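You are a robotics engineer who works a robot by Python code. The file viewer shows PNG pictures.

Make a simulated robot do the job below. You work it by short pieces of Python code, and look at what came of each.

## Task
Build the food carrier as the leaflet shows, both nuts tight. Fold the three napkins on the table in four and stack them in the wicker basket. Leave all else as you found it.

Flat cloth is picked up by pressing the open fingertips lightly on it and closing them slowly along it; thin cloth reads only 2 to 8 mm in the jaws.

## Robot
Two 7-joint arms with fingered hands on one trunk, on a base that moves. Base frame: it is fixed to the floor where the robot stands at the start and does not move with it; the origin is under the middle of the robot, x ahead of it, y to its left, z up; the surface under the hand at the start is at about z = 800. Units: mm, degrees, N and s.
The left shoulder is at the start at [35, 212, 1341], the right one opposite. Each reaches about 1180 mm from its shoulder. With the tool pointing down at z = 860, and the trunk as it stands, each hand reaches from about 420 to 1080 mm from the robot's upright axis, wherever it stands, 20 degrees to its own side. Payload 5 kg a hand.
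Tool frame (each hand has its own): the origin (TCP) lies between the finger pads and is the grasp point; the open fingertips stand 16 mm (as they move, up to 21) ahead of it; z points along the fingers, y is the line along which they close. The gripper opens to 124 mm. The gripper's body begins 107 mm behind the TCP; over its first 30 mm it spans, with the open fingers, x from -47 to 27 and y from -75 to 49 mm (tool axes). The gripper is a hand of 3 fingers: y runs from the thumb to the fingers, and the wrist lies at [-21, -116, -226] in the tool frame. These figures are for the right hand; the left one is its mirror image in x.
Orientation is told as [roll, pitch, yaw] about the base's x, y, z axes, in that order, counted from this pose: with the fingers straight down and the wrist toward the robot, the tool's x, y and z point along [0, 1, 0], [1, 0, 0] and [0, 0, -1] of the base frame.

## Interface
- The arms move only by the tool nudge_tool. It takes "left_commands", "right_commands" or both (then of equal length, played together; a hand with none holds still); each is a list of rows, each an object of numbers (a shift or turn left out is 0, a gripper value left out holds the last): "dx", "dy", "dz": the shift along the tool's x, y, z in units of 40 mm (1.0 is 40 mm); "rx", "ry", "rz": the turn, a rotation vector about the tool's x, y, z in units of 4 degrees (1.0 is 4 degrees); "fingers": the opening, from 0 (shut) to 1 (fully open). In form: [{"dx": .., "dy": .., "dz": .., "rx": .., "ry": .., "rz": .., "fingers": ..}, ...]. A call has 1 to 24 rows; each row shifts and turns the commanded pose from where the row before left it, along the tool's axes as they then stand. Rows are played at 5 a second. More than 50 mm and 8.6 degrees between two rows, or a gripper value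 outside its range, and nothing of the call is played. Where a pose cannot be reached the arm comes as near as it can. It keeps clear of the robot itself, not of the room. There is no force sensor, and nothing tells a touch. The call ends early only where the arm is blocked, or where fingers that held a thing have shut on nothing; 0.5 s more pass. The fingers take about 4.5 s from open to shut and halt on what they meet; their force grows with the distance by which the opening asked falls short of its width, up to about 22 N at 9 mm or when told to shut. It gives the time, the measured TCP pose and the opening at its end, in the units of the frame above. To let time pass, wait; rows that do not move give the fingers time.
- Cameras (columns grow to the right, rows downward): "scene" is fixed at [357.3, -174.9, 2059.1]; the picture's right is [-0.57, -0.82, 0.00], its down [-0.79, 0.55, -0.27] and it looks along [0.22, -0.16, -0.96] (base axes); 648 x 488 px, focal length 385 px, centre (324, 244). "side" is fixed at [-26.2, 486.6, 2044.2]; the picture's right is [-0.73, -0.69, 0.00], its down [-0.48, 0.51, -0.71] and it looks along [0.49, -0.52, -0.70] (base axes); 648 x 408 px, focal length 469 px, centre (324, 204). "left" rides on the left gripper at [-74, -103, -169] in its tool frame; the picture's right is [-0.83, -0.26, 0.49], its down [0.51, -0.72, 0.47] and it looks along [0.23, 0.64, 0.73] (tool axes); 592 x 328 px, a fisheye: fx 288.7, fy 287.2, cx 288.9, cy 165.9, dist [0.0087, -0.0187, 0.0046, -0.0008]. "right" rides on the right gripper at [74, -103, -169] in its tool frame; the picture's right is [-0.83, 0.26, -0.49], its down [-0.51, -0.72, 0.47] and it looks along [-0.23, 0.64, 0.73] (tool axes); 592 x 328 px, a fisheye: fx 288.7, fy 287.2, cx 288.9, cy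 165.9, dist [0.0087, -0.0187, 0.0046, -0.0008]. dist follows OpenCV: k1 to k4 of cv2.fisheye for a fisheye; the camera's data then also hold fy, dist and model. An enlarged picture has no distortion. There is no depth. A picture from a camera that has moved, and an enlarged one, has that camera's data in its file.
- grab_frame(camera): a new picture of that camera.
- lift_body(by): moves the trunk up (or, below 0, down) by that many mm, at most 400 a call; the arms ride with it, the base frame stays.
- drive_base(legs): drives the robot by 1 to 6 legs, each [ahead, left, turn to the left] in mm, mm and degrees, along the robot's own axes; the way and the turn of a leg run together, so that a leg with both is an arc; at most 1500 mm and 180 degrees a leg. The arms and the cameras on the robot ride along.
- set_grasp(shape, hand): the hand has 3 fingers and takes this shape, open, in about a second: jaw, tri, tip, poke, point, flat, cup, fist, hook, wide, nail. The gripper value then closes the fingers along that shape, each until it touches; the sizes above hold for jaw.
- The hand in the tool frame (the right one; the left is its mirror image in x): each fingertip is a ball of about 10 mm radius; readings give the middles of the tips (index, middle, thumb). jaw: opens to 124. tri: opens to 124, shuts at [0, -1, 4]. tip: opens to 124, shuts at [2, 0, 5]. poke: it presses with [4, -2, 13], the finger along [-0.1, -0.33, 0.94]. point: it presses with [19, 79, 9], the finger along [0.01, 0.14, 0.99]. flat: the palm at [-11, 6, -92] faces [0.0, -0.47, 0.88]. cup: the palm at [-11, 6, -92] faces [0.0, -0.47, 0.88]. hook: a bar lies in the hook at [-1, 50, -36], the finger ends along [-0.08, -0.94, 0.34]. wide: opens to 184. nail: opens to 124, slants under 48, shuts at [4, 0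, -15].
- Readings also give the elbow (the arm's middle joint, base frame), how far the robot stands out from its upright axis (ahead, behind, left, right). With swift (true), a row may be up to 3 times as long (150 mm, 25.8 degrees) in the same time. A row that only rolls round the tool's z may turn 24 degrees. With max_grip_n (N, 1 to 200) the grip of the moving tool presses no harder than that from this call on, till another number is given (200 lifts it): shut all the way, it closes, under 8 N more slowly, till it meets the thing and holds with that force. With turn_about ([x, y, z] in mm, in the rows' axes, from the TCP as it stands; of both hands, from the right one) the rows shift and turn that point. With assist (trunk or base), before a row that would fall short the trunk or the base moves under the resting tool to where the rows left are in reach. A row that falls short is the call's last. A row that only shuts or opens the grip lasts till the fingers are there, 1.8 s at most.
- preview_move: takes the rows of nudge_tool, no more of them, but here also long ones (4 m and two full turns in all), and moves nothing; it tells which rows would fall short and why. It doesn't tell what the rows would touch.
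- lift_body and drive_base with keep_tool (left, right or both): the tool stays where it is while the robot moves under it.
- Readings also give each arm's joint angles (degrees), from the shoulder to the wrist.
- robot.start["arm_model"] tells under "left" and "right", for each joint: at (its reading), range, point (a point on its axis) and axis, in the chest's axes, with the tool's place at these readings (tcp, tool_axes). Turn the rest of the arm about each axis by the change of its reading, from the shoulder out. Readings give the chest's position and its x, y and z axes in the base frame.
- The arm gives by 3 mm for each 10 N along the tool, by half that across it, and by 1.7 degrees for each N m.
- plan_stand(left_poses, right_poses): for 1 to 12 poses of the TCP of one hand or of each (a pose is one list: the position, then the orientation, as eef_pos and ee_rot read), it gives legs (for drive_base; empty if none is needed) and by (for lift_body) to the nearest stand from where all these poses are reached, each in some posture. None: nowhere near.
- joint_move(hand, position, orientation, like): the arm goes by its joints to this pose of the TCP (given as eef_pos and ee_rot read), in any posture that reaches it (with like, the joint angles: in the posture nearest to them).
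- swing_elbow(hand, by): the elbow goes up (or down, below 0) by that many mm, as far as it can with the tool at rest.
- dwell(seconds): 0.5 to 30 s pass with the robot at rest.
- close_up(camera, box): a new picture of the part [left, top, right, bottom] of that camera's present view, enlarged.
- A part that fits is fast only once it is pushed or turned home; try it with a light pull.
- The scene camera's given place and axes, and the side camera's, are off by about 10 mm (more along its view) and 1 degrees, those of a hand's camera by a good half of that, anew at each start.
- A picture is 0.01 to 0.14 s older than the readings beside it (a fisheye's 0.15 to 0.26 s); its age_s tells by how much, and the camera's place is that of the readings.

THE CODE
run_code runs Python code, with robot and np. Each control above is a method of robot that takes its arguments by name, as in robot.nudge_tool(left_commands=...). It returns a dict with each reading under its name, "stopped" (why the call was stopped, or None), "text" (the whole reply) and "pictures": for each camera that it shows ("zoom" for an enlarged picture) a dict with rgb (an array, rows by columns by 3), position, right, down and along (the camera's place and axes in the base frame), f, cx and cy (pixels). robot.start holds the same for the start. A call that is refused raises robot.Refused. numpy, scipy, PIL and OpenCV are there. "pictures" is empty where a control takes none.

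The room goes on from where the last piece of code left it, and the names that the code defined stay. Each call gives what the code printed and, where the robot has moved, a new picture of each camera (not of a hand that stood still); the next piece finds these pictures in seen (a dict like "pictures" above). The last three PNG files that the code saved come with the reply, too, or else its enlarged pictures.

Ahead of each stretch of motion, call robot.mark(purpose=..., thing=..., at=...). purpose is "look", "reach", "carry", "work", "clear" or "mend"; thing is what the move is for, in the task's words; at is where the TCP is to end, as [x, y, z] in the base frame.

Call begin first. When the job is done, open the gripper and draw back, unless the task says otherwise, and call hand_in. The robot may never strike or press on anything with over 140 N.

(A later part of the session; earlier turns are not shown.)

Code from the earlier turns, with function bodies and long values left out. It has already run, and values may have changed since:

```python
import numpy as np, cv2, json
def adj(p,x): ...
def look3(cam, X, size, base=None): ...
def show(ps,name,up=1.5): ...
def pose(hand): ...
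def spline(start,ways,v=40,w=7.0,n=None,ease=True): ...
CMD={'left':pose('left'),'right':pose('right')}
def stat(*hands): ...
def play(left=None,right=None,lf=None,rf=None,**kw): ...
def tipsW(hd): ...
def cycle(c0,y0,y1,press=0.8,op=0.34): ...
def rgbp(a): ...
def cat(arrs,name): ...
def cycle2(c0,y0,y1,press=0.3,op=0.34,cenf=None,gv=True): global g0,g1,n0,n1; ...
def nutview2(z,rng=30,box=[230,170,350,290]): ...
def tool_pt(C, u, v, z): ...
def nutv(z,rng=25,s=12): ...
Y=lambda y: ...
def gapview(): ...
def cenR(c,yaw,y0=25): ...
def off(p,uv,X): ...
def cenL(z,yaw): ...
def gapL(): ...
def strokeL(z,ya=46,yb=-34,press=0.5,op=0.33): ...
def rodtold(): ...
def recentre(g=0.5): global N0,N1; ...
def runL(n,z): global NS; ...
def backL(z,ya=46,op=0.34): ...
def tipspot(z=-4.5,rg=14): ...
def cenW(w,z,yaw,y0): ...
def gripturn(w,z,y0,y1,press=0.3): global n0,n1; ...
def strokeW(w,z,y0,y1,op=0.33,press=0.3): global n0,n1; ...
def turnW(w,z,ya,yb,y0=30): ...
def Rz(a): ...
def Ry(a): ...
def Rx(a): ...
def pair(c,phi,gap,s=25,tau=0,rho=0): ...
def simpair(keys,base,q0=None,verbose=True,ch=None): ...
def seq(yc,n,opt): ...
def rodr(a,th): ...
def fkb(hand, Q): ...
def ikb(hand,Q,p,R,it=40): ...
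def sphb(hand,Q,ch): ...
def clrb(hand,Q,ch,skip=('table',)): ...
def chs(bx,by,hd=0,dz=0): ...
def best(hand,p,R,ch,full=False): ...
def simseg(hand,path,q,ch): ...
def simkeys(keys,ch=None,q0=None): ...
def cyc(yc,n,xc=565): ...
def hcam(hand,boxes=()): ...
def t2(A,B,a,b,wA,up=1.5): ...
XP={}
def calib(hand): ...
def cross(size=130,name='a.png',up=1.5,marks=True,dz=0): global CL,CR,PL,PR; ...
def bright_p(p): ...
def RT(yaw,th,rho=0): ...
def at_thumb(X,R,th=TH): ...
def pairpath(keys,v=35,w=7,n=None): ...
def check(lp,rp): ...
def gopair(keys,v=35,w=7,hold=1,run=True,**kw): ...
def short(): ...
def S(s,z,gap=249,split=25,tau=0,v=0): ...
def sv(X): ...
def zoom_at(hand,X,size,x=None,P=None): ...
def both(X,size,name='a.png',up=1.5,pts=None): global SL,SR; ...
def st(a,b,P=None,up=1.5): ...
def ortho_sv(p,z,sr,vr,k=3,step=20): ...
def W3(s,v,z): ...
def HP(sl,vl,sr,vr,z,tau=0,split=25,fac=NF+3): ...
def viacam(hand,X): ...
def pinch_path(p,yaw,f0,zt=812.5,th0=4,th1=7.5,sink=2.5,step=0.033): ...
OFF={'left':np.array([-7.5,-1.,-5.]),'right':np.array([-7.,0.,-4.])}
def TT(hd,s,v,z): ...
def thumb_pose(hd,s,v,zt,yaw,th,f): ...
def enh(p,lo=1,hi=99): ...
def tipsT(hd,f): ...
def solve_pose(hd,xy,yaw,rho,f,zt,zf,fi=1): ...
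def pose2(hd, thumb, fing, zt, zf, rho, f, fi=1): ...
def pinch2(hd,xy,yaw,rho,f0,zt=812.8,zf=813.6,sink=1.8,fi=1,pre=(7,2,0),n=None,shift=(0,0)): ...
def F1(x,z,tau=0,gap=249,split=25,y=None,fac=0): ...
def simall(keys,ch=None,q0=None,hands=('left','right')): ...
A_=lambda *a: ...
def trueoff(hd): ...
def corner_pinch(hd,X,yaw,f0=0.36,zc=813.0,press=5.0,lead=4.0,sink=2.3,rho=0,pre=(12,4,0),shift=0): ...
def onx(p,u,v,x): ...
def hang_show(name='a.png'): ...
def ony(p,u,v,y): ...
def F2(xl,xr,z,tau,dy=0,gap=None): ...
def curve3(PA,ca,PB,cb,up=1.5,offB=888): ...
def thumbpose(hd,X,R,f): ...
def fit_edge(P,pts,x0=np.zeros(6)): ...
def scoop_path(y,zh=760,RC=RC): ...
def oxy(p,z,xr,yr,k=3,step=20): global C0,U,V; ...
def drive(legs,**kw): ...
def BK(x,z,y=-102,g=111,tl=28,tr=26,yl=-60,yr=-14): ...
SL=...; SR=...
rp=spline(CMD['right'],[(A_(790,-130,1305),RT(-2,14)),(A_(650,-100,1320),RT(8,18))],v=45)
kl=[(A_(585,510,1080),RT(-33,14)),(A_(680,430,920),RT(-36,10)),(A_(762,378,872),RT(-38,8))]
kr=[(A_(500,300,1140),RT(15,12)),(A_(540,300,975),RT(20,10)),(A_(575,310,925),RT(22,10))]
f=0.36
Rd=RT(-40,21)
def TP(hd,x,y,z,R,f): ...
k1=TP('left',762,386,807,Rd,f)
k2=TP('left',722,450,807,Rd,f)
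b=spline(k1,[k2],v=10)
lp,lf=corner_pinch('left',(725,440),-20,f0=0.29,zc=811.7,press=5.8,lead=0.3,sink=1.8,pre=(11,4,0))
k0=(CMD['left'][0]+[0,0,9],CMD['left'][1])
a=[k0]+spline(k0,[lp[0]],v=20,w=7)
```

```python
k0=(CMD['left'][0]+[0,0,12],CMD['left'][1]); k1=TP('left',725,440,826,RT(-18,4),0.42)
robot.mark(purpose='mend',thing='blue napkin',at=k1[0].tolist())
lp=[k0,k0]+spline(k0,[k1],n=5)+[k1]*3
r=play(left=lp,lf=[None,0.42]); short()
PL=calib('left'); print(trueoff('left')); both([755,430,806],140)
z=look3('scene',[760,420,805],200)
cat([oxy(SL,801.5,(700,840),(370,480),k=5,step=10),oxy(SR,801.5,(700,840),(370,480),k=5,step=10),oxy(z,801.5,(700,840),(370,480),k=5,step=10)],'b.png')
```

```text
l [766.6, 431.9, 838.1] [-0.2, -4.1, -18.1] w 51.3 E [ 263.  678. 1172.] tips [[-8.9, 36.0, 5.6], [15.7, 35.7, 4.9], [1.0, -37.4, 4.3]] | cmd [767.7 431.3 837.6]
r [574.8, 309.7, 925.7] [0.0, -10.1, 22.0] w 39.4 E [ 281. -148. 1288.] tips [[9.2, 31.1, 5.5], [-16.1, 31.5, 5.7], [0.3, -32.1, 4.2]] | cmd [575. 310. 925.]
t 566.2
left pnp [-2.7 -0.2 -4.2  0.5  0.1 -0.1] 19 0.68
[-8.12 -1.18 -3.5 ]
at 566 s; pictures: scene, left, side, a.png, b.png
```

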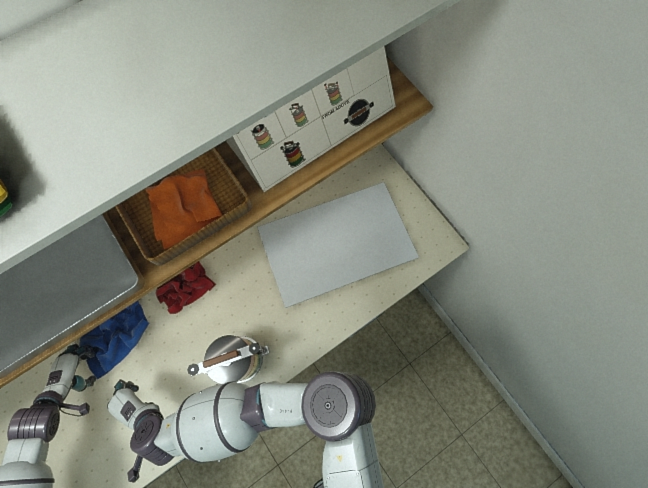

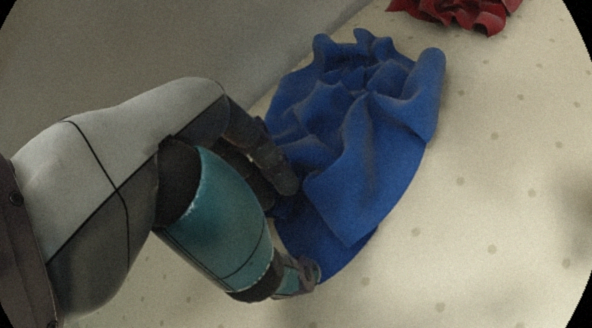

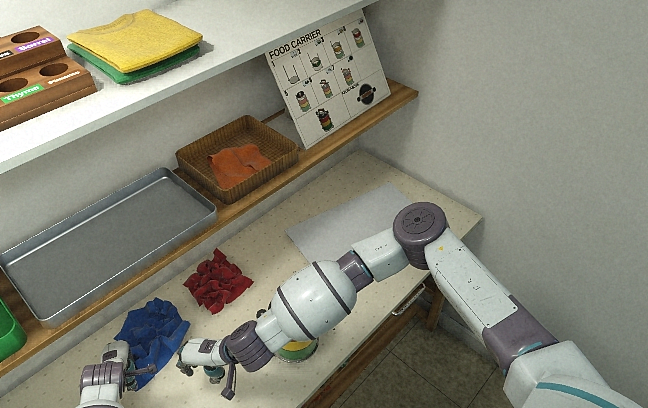

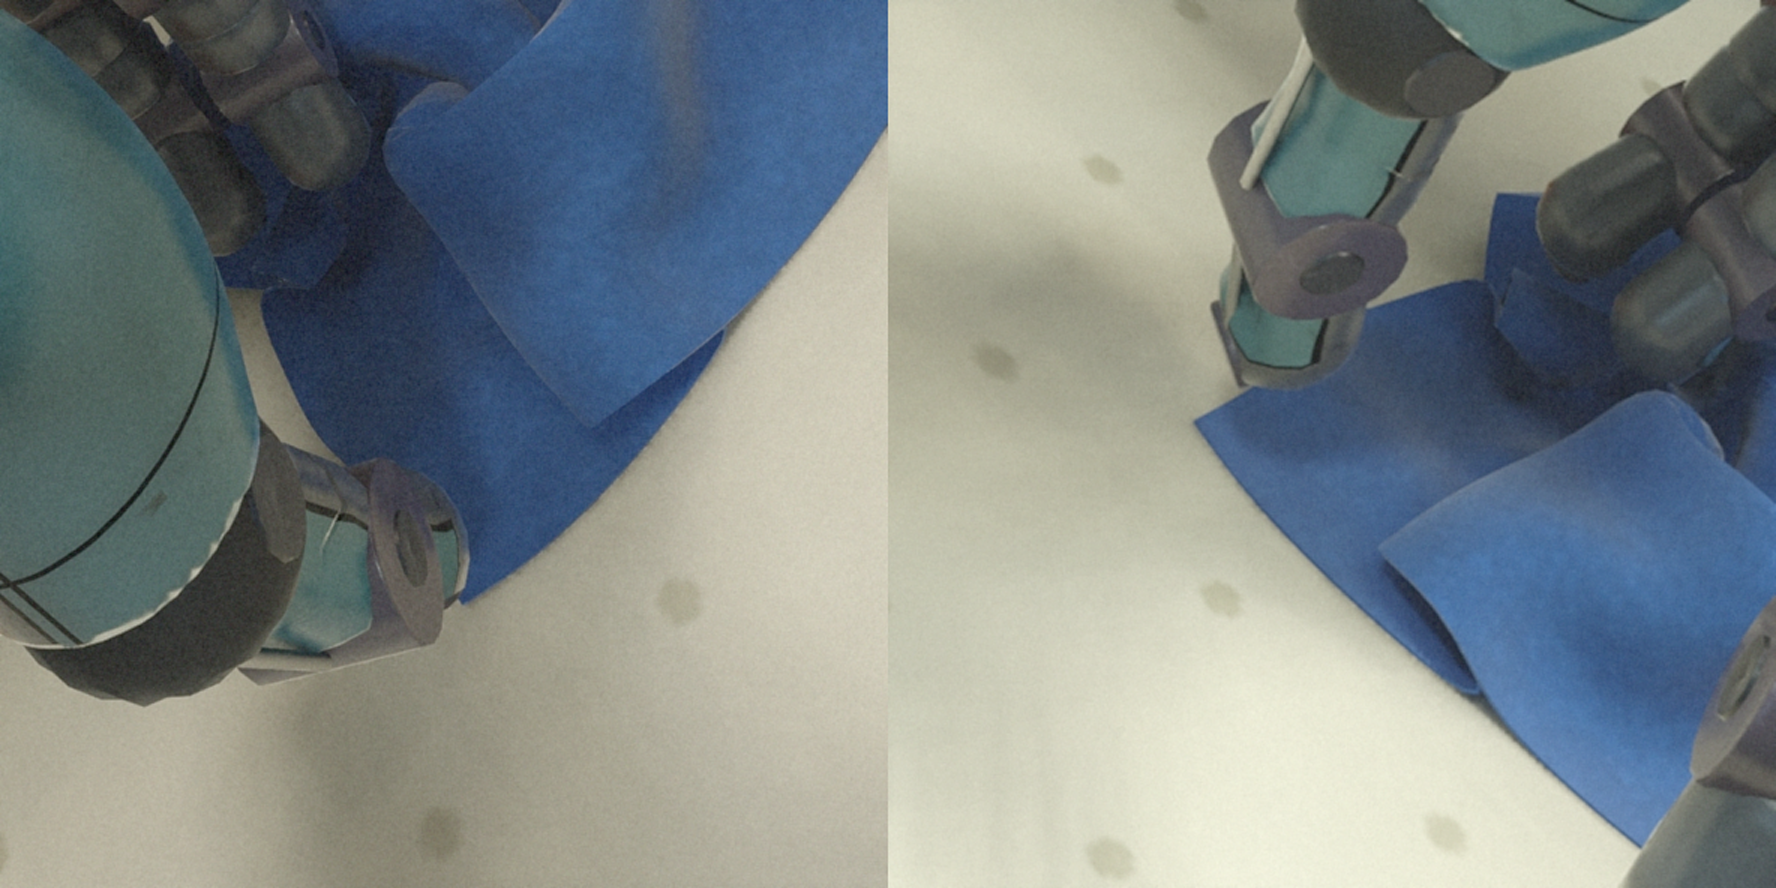

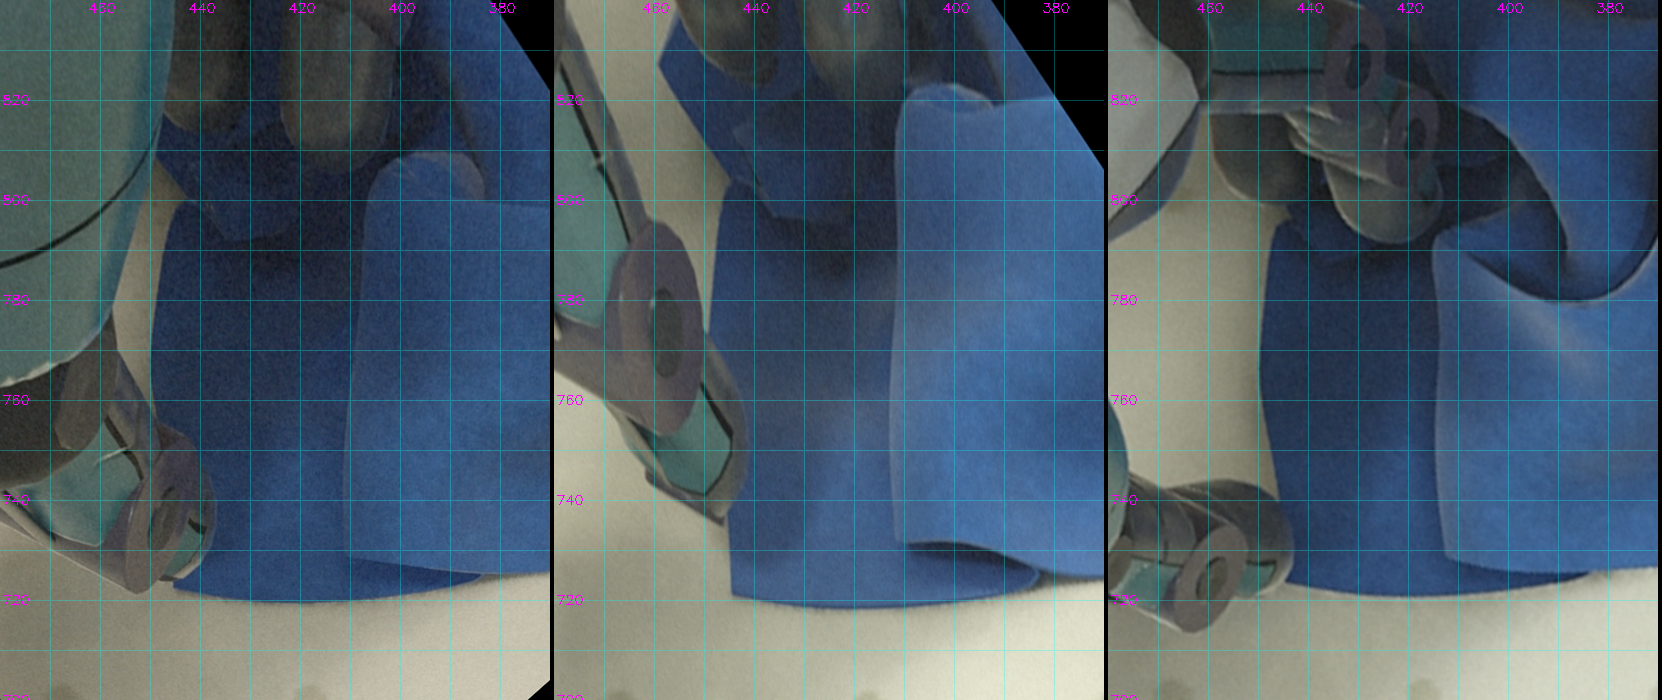

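```python
OFF['left']=A_(-8,-1.5,-4.3)
lp,lf=corner_pinch('left',(731,437),-17,f0=0.42,zc=811.7,press=3.6,lead=3.0,sink=1.6,pre=(8,3,0,0),shift=8)
LP,LF=lp,lf; print(len(lp))
robot.mark(purpose='reach',thing='blue napkin',at=lp[-1][0].tolist())
r=play(left=lp[:10],lf=lf[:10]); short()
both([755,430,806],140)
```

```text
13
l [779.1, 425.6, 819.7] [0.0, -4.3, -16.8] w 23.1 E [ 270.  653. 1163.] tips [[-9.1, 19.1, 4.1], [16.5, 20.5, 3.9], [-0.7, -12.9, 1.2]] | cmd [779.9 426.  817.3]
r [574.5, 309.5, 925.8] [0.0, -10.2, 22.0] w 39.4 E [ 280. -148. 1288.] tips [[9.2, 31.1, 5.5], [-16.1, 31.5, 5.7], [0.3, -32.1, 4.2]] | cmd [575. 310. 925.]
t 568.6
at 569 s; pictures: scene, left, side, a.png
```

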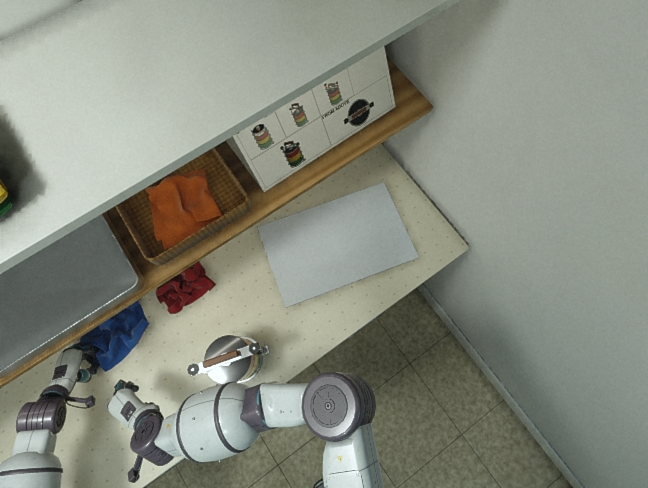

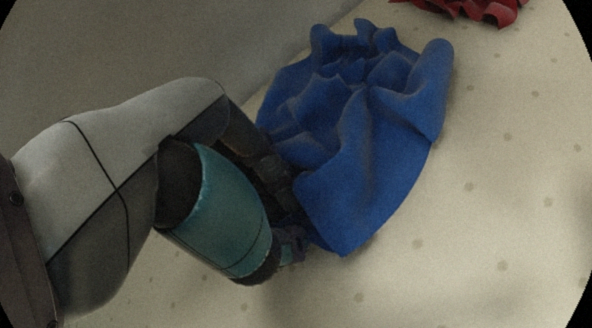

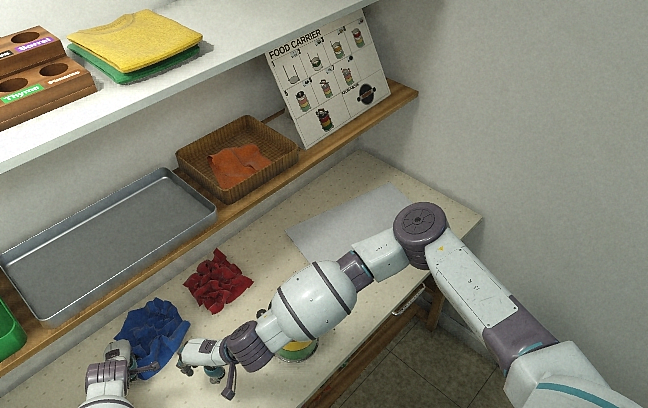

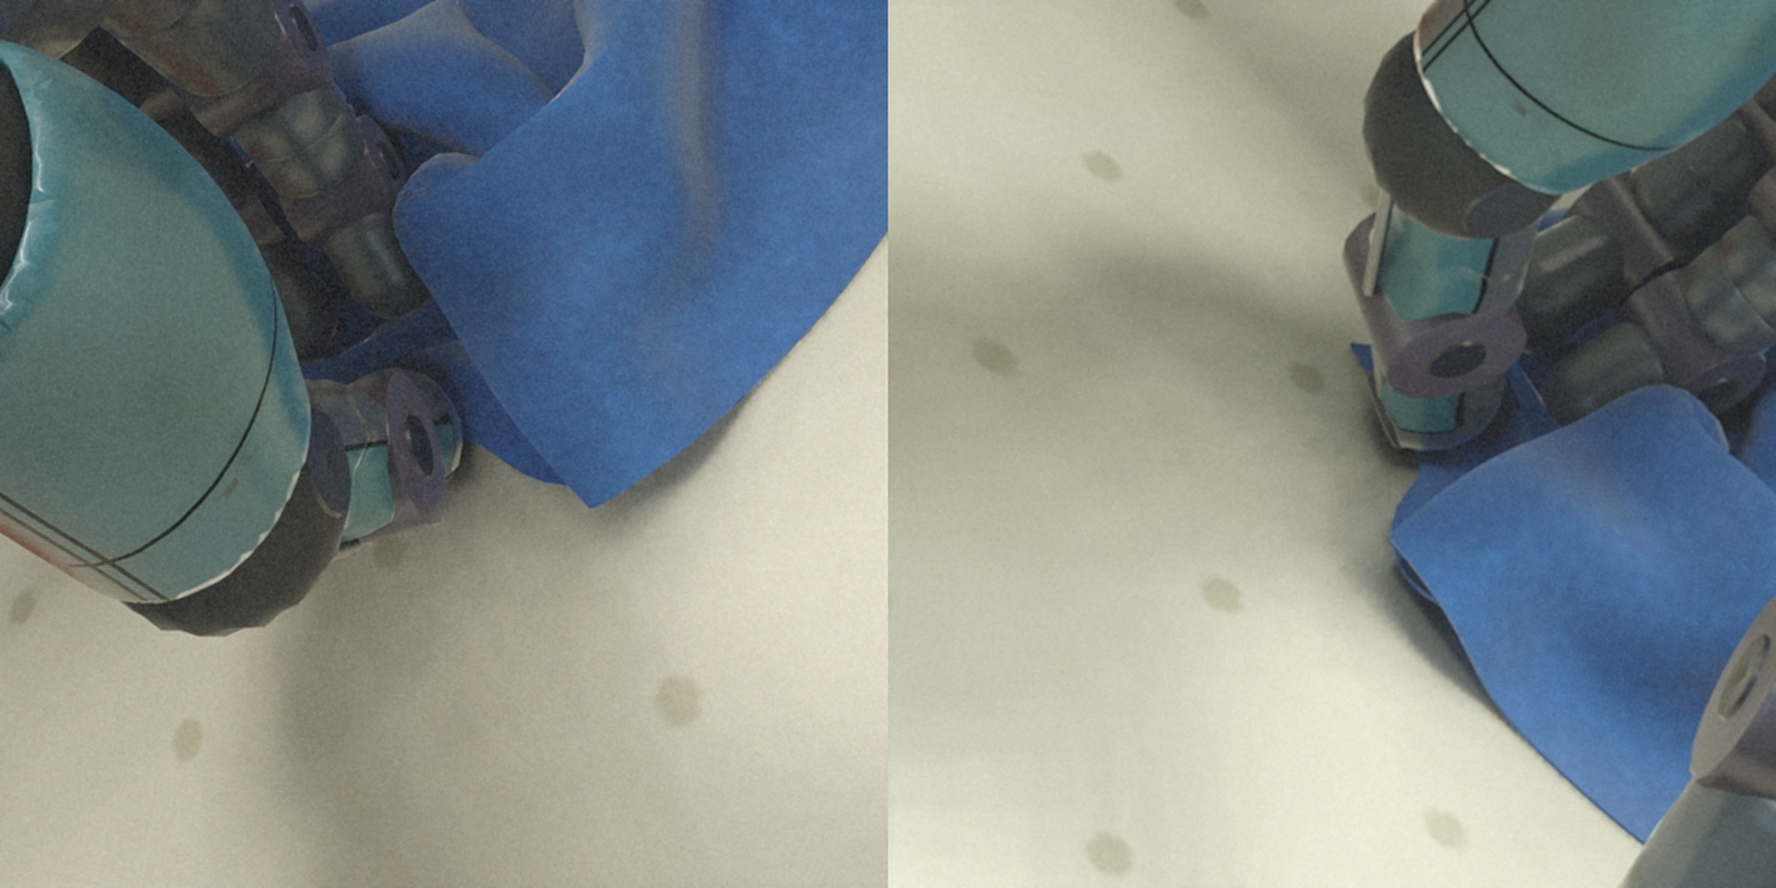

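```python
print(len(LP), LF)
stat()
```

```text
13 [None, None, None, None, 0.38875, 0.3575, 0.32625, 0.295, 0.26375000000000004, 0.2325, 0.20125, 0.17, 0.0]
left [779.1, 425.6, 819.7] [0.0, -4.3, -16.8] w 23.1 E [270.0, 652.9, 1162.9] q [81.1, 23.7, -82.4, 51.2, 61.2, -34.5, 19.2] tips [[-9.1, 19.1, 4.1], [16.5, 20.5, 3.9], [-0.7, -12.9, 1.2]] | cmd [779.9 426.  817.3] [ -0.   -4.1 -17. ]
right [574.5, 309.5, 925.8] [0.0, -10.2, 22.0] w 39.4 E [279.9, -148.0, 1288.1] q [99.4, 31.0, -109.1, 100.5, 30.6, -47.2, 78.3] tips [[9.2, 31.1, 5.5], [-16.1, 31.5, 5.7], [0.3, -32.1, 4.2]] | cmd [575. 310. 925.] [ -0. -10.  22.]
t 568.6 chest [-164.7, 280.0, 1347.6] base [-176.6, 279.0, 0.0]
at 569 s; pictures: none, as the robot has not moved
```

```python
robot.mark(purpose="reach",thing="blue napkin, near-left corner",at=list(map(float,LP[-1][0].round(0))))
r=play(left=LP[10:]+[LP[-1]]*4, lf=LF[10:]); short(); print(r['stopped'])
p,R=pose('left')
z=zoom_at('left',p+A_(0,0,-10),160,XP['left']); show(z['rgb']) if isinstance(z,dict) else None
```

```text
l [780.6, 425.2, 822.3] [-0.3, -4.8, -16.8] w 0.0 E [ 269.  653. 1162.] tips [[-9.4, 7.0, 5.6], [16.4, 2.8, 6.3], [0.1, -10.0, 4.2]] | cmd [781.8 425.4 816.9]
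r [574.1, 309.2, 926.3] [0.0, -10.2, 22.0] w 39.4 E [ 280. -148. 1288.] tips [[9.2, 31.1, 5.5], [-16.1, 31.5, 5.7], [0.3, -32.1, 4.2]] | cmd [575. 310. 925.]
t 571.5
None
Traceback (most recent call last):
  File "code246", line 4, in <module>
    z=zoom_at('left',p+A_(0,0,-10),160,XP['left']); show(z['rgb']) if isinstance(z,dict) else None
                                                    ~~~~^^^^^^^^^^
TypeError: show() missing 1 required positional argument: 'name'
at 572 s; pictures: scene, left, side, 1220_zoom.png
```

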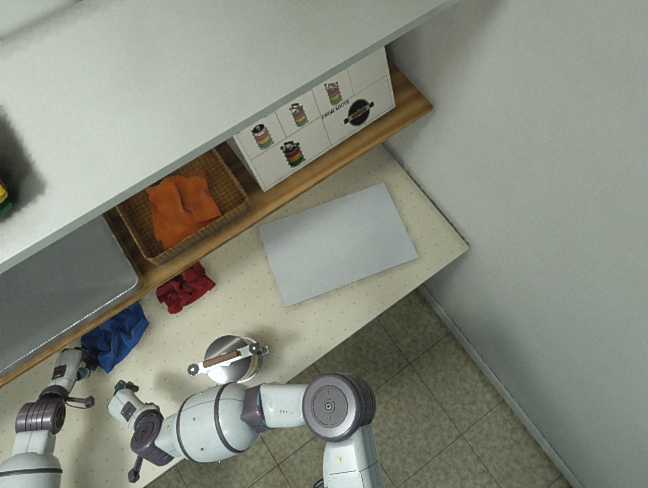

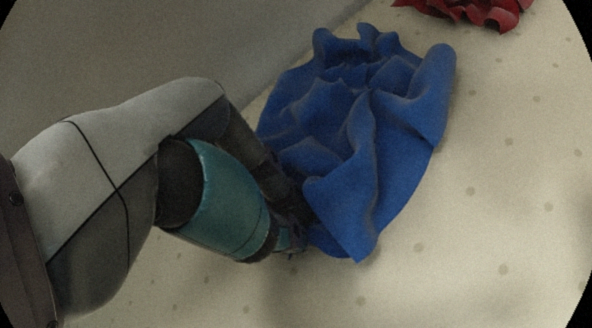

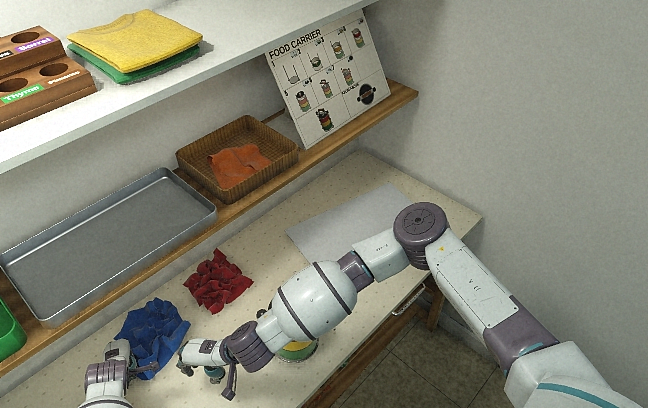

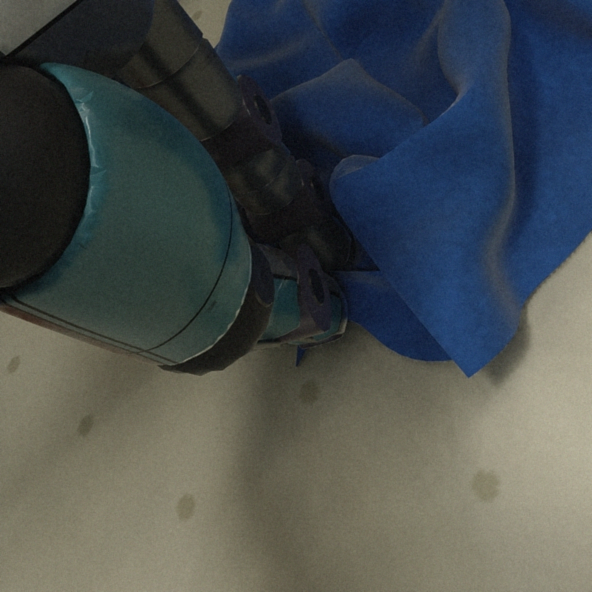

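```python
robot.mark(purpose="work",thing="blue napkin: draw it out by its corner",at=[765,435,850])
p,R=CMD['left']
r=play(left=[(p+A_(0,0,8),R),(p+A_(-4,2,18),R),(p+A_(-10,6,27),R),(p+A_(-16,10,33),R)]); short(); print(r['stopped'])
p,R=pose('left')
z=zoom_at('left',p+A_(0,0,-10),200,XP['left'])
z2=zoom_at('right',p+A_(0,0,-10),200,XP['right'])
```

```text
l [764.8, 435.1, 849.3] [-0.2, -4.8, -16.8] w 0.0 E [ 260.  689. 1176.] tips [[-9.4, 7.0, 5.6], [16.4, 2.8, 6.3], [0.1, -10.0, 4.2]] | cmd [765.8 435.4 849.9]
r [575.1, 309.3, 925.7] [0.0, -10.2, 22.0] w 39.4 E [ 281. -149. 1288.] tips [[9.2, 31.1, 5.5], [-16.1, 31.5, 5.7], [0.3, -32.1, 4.2]] | cmd [575. 310. 925.]
t 573.5
None
at 573 s; pictures: scene, left, side, 1224_zoom.png, 1226_zoom.png
```

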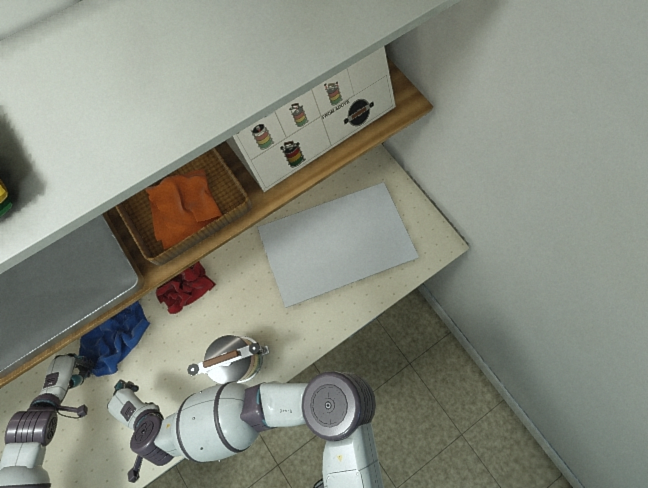

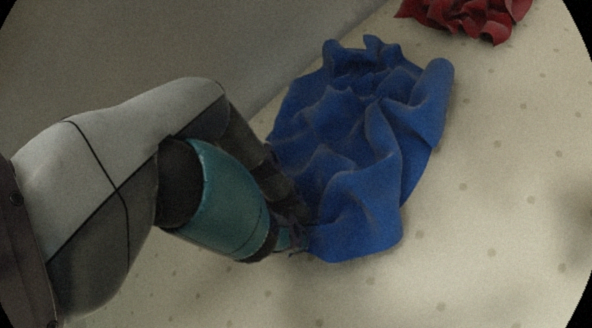

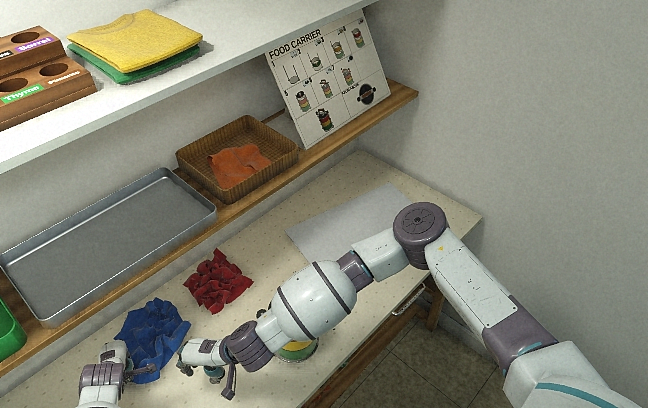

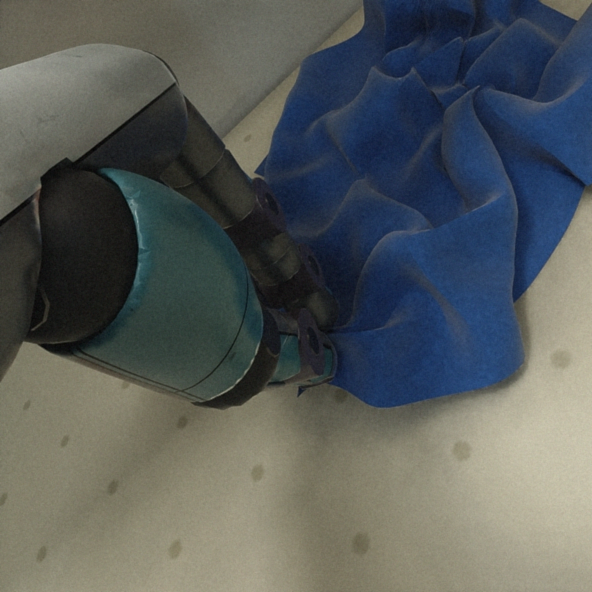

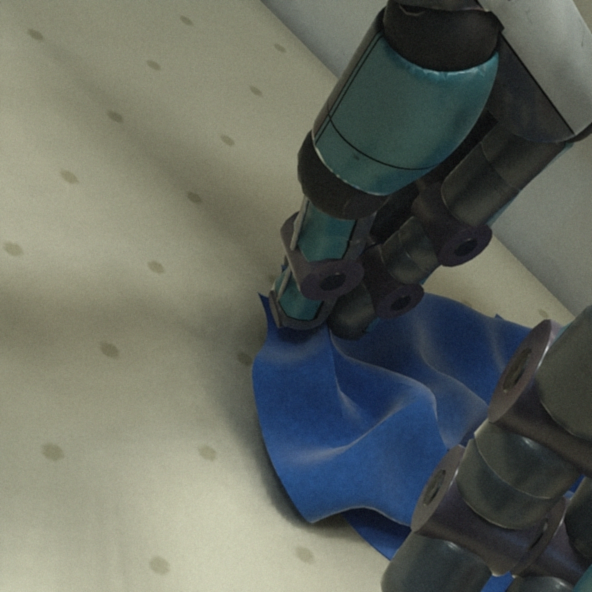

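```python
robot.mark(purpose="work",thing="blue napkin: draw it out by its corner",at=[620,620,850])
lp=spline(CMD['left'],[((705,510,862),RT(-20,6)),((620,620,850),RT(-25,8))],v=30)
if check(lp,None):
    r=play(left=lp+[lp[-1]]); short(); print(r['stopped'])
a=look3('side',A_(740,450,810),520); b=look3('scene',A_(740,450,810),520)
z2=zoom_at('right',A_(740,440,810),400,XP['right'])
```

```text
L err   0 clr   63 shelf   @0/9 mg  53 j2 q [78, 56, -84, 84, 70, -26, 8] E [116, 871, 1208]
l [618.8, 620.5, 849.5] [-0.1, -8.0, -24.8] w 0.0 E [ 115.  872. 1208.] tips [[-9.4, 7.0, 5.6], [16.4, 2.8, 6.3], [0.1, -10.0, 4.2]] | cmd [620. 620. 850.]
r [575.0, 309.3, 925.4] [0.0, -10.2, 22.0] w 39.4 E [ 281. -149. 1288.] tips [[9.2, 31.1, 5.5], [-16.1, 31.5, 5.7], [0.3, -32.1, 4.2]] | cmd [575. 310. 925.]
t 576.2
None
at 576 s; pictures: scene, left, side, 1230_zoom.png, 1231_zoom.png, 1233_zoom.png
```

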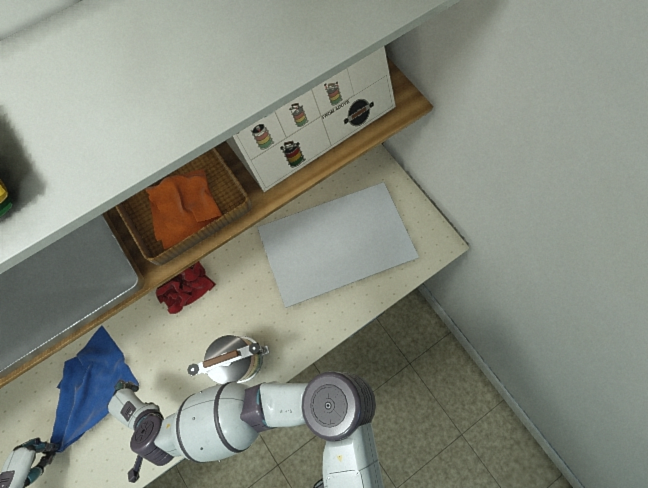

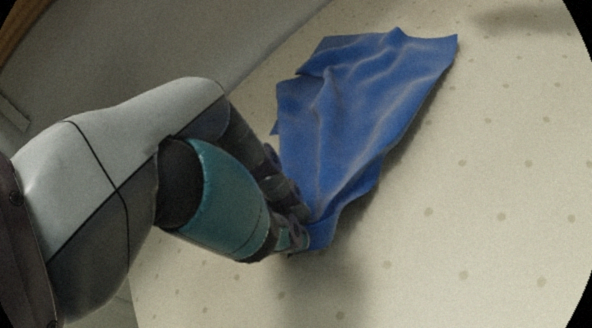

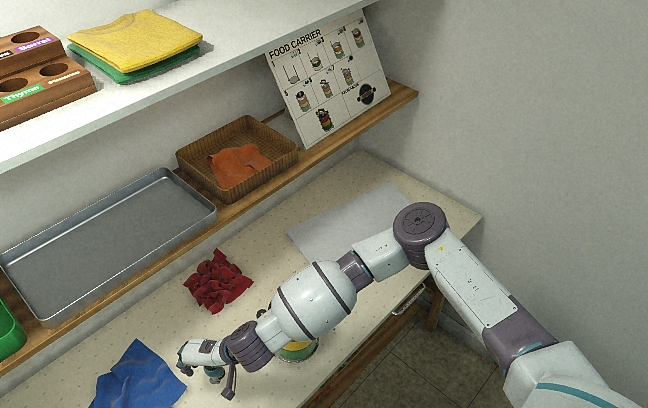

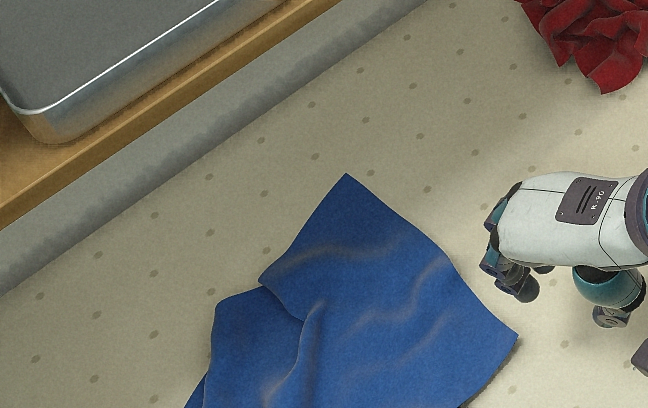

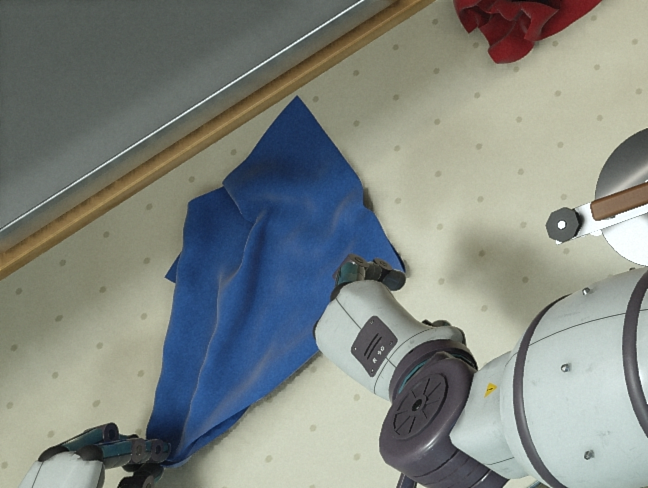

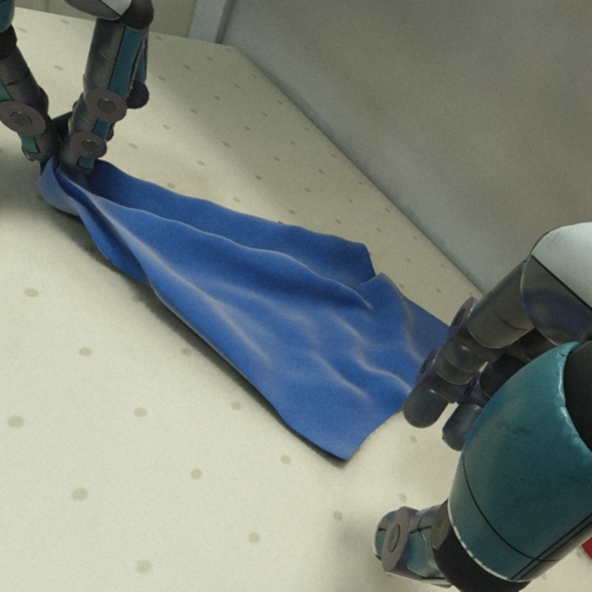

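```python
PR=calib('right'); print(trueoff('right'), OFF)
PL=calib('left'); print(trueoff('left'))
```

```text
right pnp [-9.2 -1.9 -0.8 -0.8  0.2  0.2] 36 0.72
[-5.7  -0.65 -6.32] {'left': array([-8. , -1.5, -4.3]), 'right': array([-5.08,  0.11, -5.98])}
left pnp [-2.8 -0.2 -4.3  0.3  0.3 -0.2] 32 0.69
[-9.07 -1.42 -4.79]
at 576 s; pictures: none, as the robot has not moved
```

```python
both(A_(660,350,805),180)
o=oxy(adj(robot.grab_frame(camera='right')['pictures']['right'],XP['right']),802,(560,860),(260,660),2,20)
print(type(o))
s=look3('side',A_(680,340,805),160)
```

```text
<class 'numpy.ndarray'>
at 576 s; pictures: a.png
```

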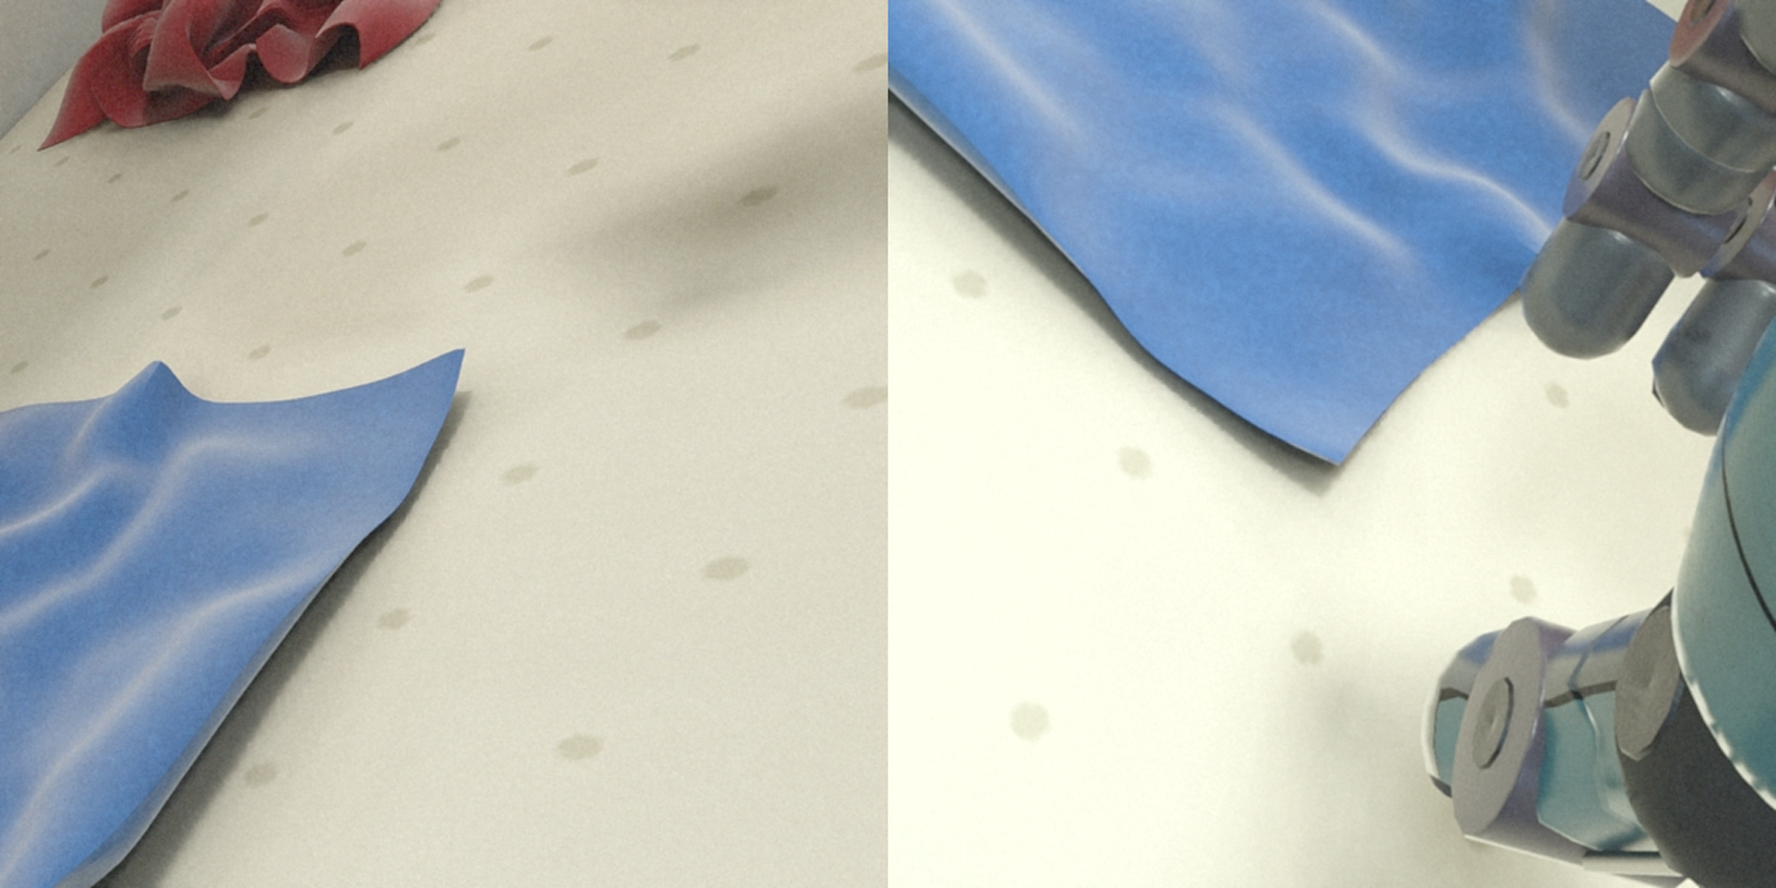

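```python
B=st((464,349),(1339,465)); st((408,497),(1142,345))
print(np.linalg.norm(B-(pose('left')[0]+OFF['left'])))
PRf=adj(robot.grab_frame(camera='right')['pictures']['right'],XP['right'])
o=oxy(bright_p(SR),805,(620,760),(290,430),5,20)
o2=oxy(bright_p(PRf),802,(560,900),(260,660),2,20)
cat([o,o2],'a.png')
```

```text
[629.1 340.2 811.6] sv [ 188.7 -186.3  811.6] [0.1, 0.1]
[617.2 386.  805.9] sv [ 165.4 -145.2  805.9] [0.6, 0.6]
281.37091858165473
at 576 s; pictures: a.png
```

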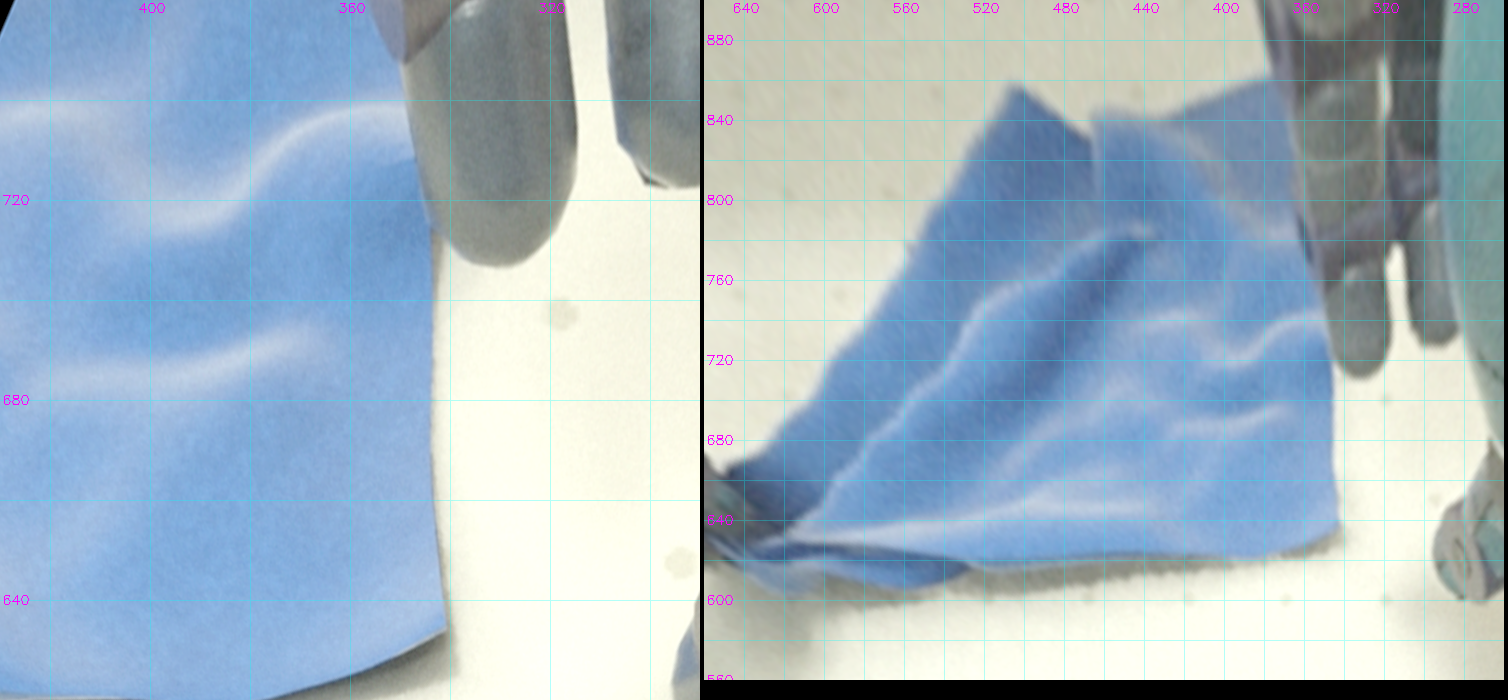

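```python
OFF['right']=trueoff('right')
RP,RF=corner_pinch('right',(641,351),30,f0=0.42,zc=811.7,press=3.9,lead=3,sink=1.6,shift=8,pre=(22,10,4,0))
robot.mark(purpose="reach",thing="blue napkin, near-right corner",at=list(map(float,RP[-1][0].round(0))))
rp=spline(CMD['right'],[(RP[0][0]+A_(-15,-8,30),RP[0][1]),RP[0]],v=35)
if check(None,rp):
    r=play(right=rp+[rp[-1]],rf=0.42); short(); print(r['stopped'])
calib('right'); print(trueoff('right'))
both(A_(660,360,810),170,pts=np.vstack([tipsW('right')+trueoff('right'),[[641,351,802]]]))
```

```text
R err   0 clr   35 nutL    @5/6 mg  30 j3 q [99, 13, -117, 67, 61, -29, 50] E [324, -8, 1270]
l [618.7, 620.5, 850.1] [-0.1, -8.0, -24.8] w 0.0 E [ 115.  872. 1208.] tips [[-9.4, 7.0, 5.6], [16.4, 2.8, 6.3], [0.1, -10.0, 4.2]] | cmd [620. 620. 850.]
r [678.1, 368.8, 842.6] [-0.1, -2.6, 29.9] w 49.3 E [ 324.  -10. 1267.] tips [[8.2, 36.0, 5.2], [-15.5, 35.8, 4.6], [-0.5, -36.3, 4.5]] | cmd [678.5 370.  842.2]
t 578.1
None
right pnp [-5.4 -0.7  0.8 -1.   0.8  0.4] 25 0.54
[-4.69  0.26 -6.68]
at 578 s; pictures: scene, right, side, a.png
```

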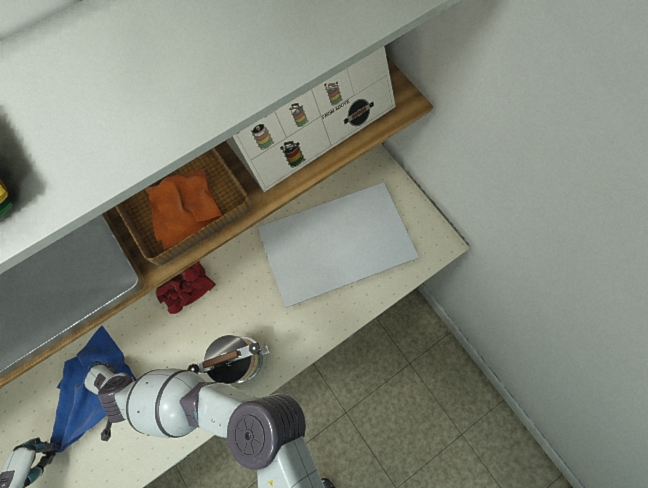

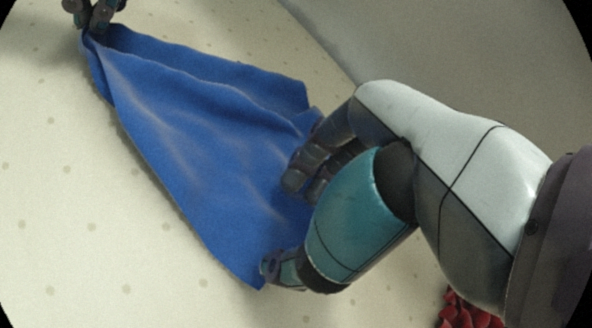

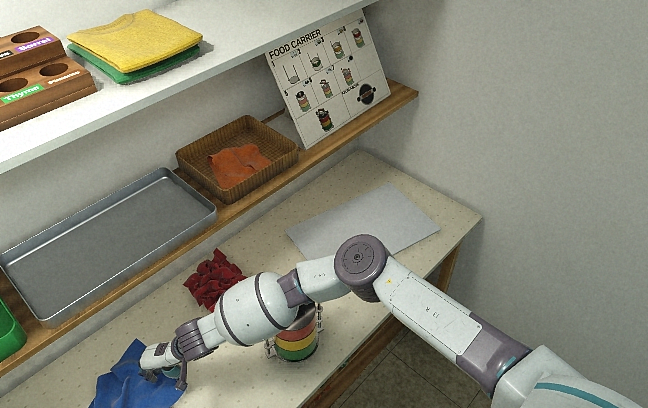

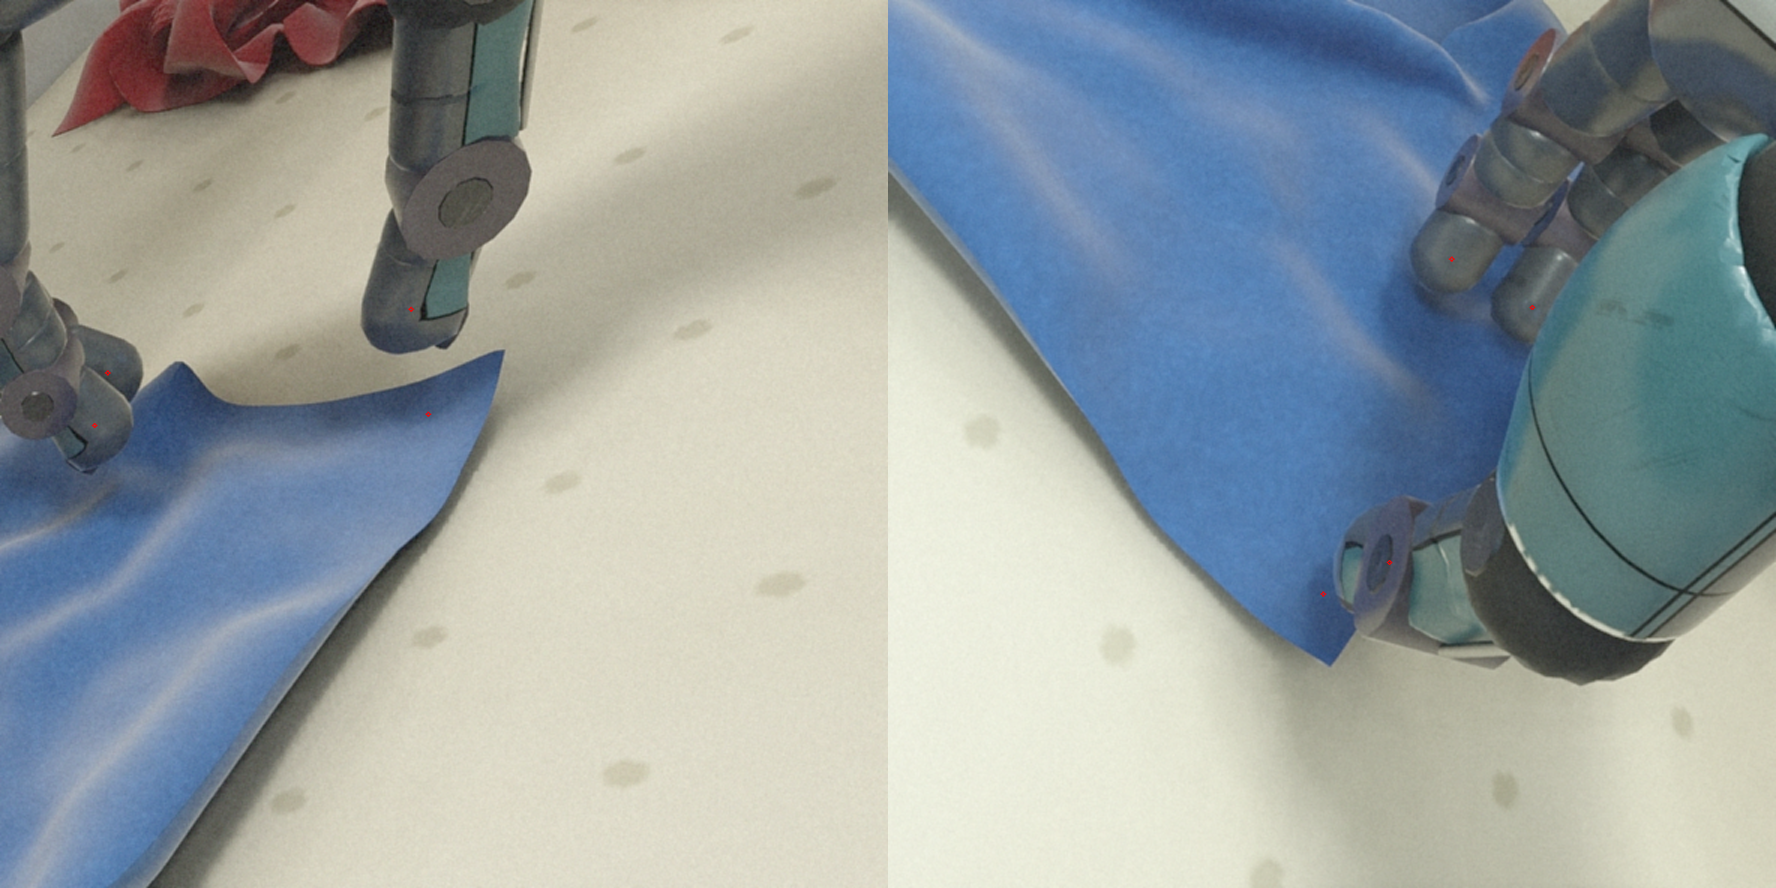

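```python
OFF['right']=trueoff('right')
RP,RF=corner_pinch('right',(641,351),30,f0=0.42,zc=811.7,press=3.9,lead=3,sink=1.6,shift=8,pre=(10,4,0))
check(None,RP); stat('right')
s=look3('side',A_(540,130,1050),420); s2=look3('scene',A_(540,130,1050),420)
```

```text
R err   0 clr   13 nutL    @10/12 mg  30 j3 q [95, 13, -115, 65, 56, -27, 52] E [320, -4, 1245]
right [678.1, 368.8, 842.6] [-0.1, -2.6, 29.9] w 49.3 E [324.1, -10.1, 1267.0] q [98.1, 13.4, -115.8, 67.3, 61.1, -29.3, 49.1] tips [[8.2, 36.0, 5.2], [-15.5, 35.8, 4.6], [-0.5, -36.3, 4.5]] | cmd [678.5 370.  842.2] [-0.  -2.8 30. ]
t 578.1 chest [-163.8, 279.8, 1346.9] base [-176.7, 279.0, 0.0]
at 578 s; pictures: scene, side, 1259_zoom.png, 1260_zoom.png
```

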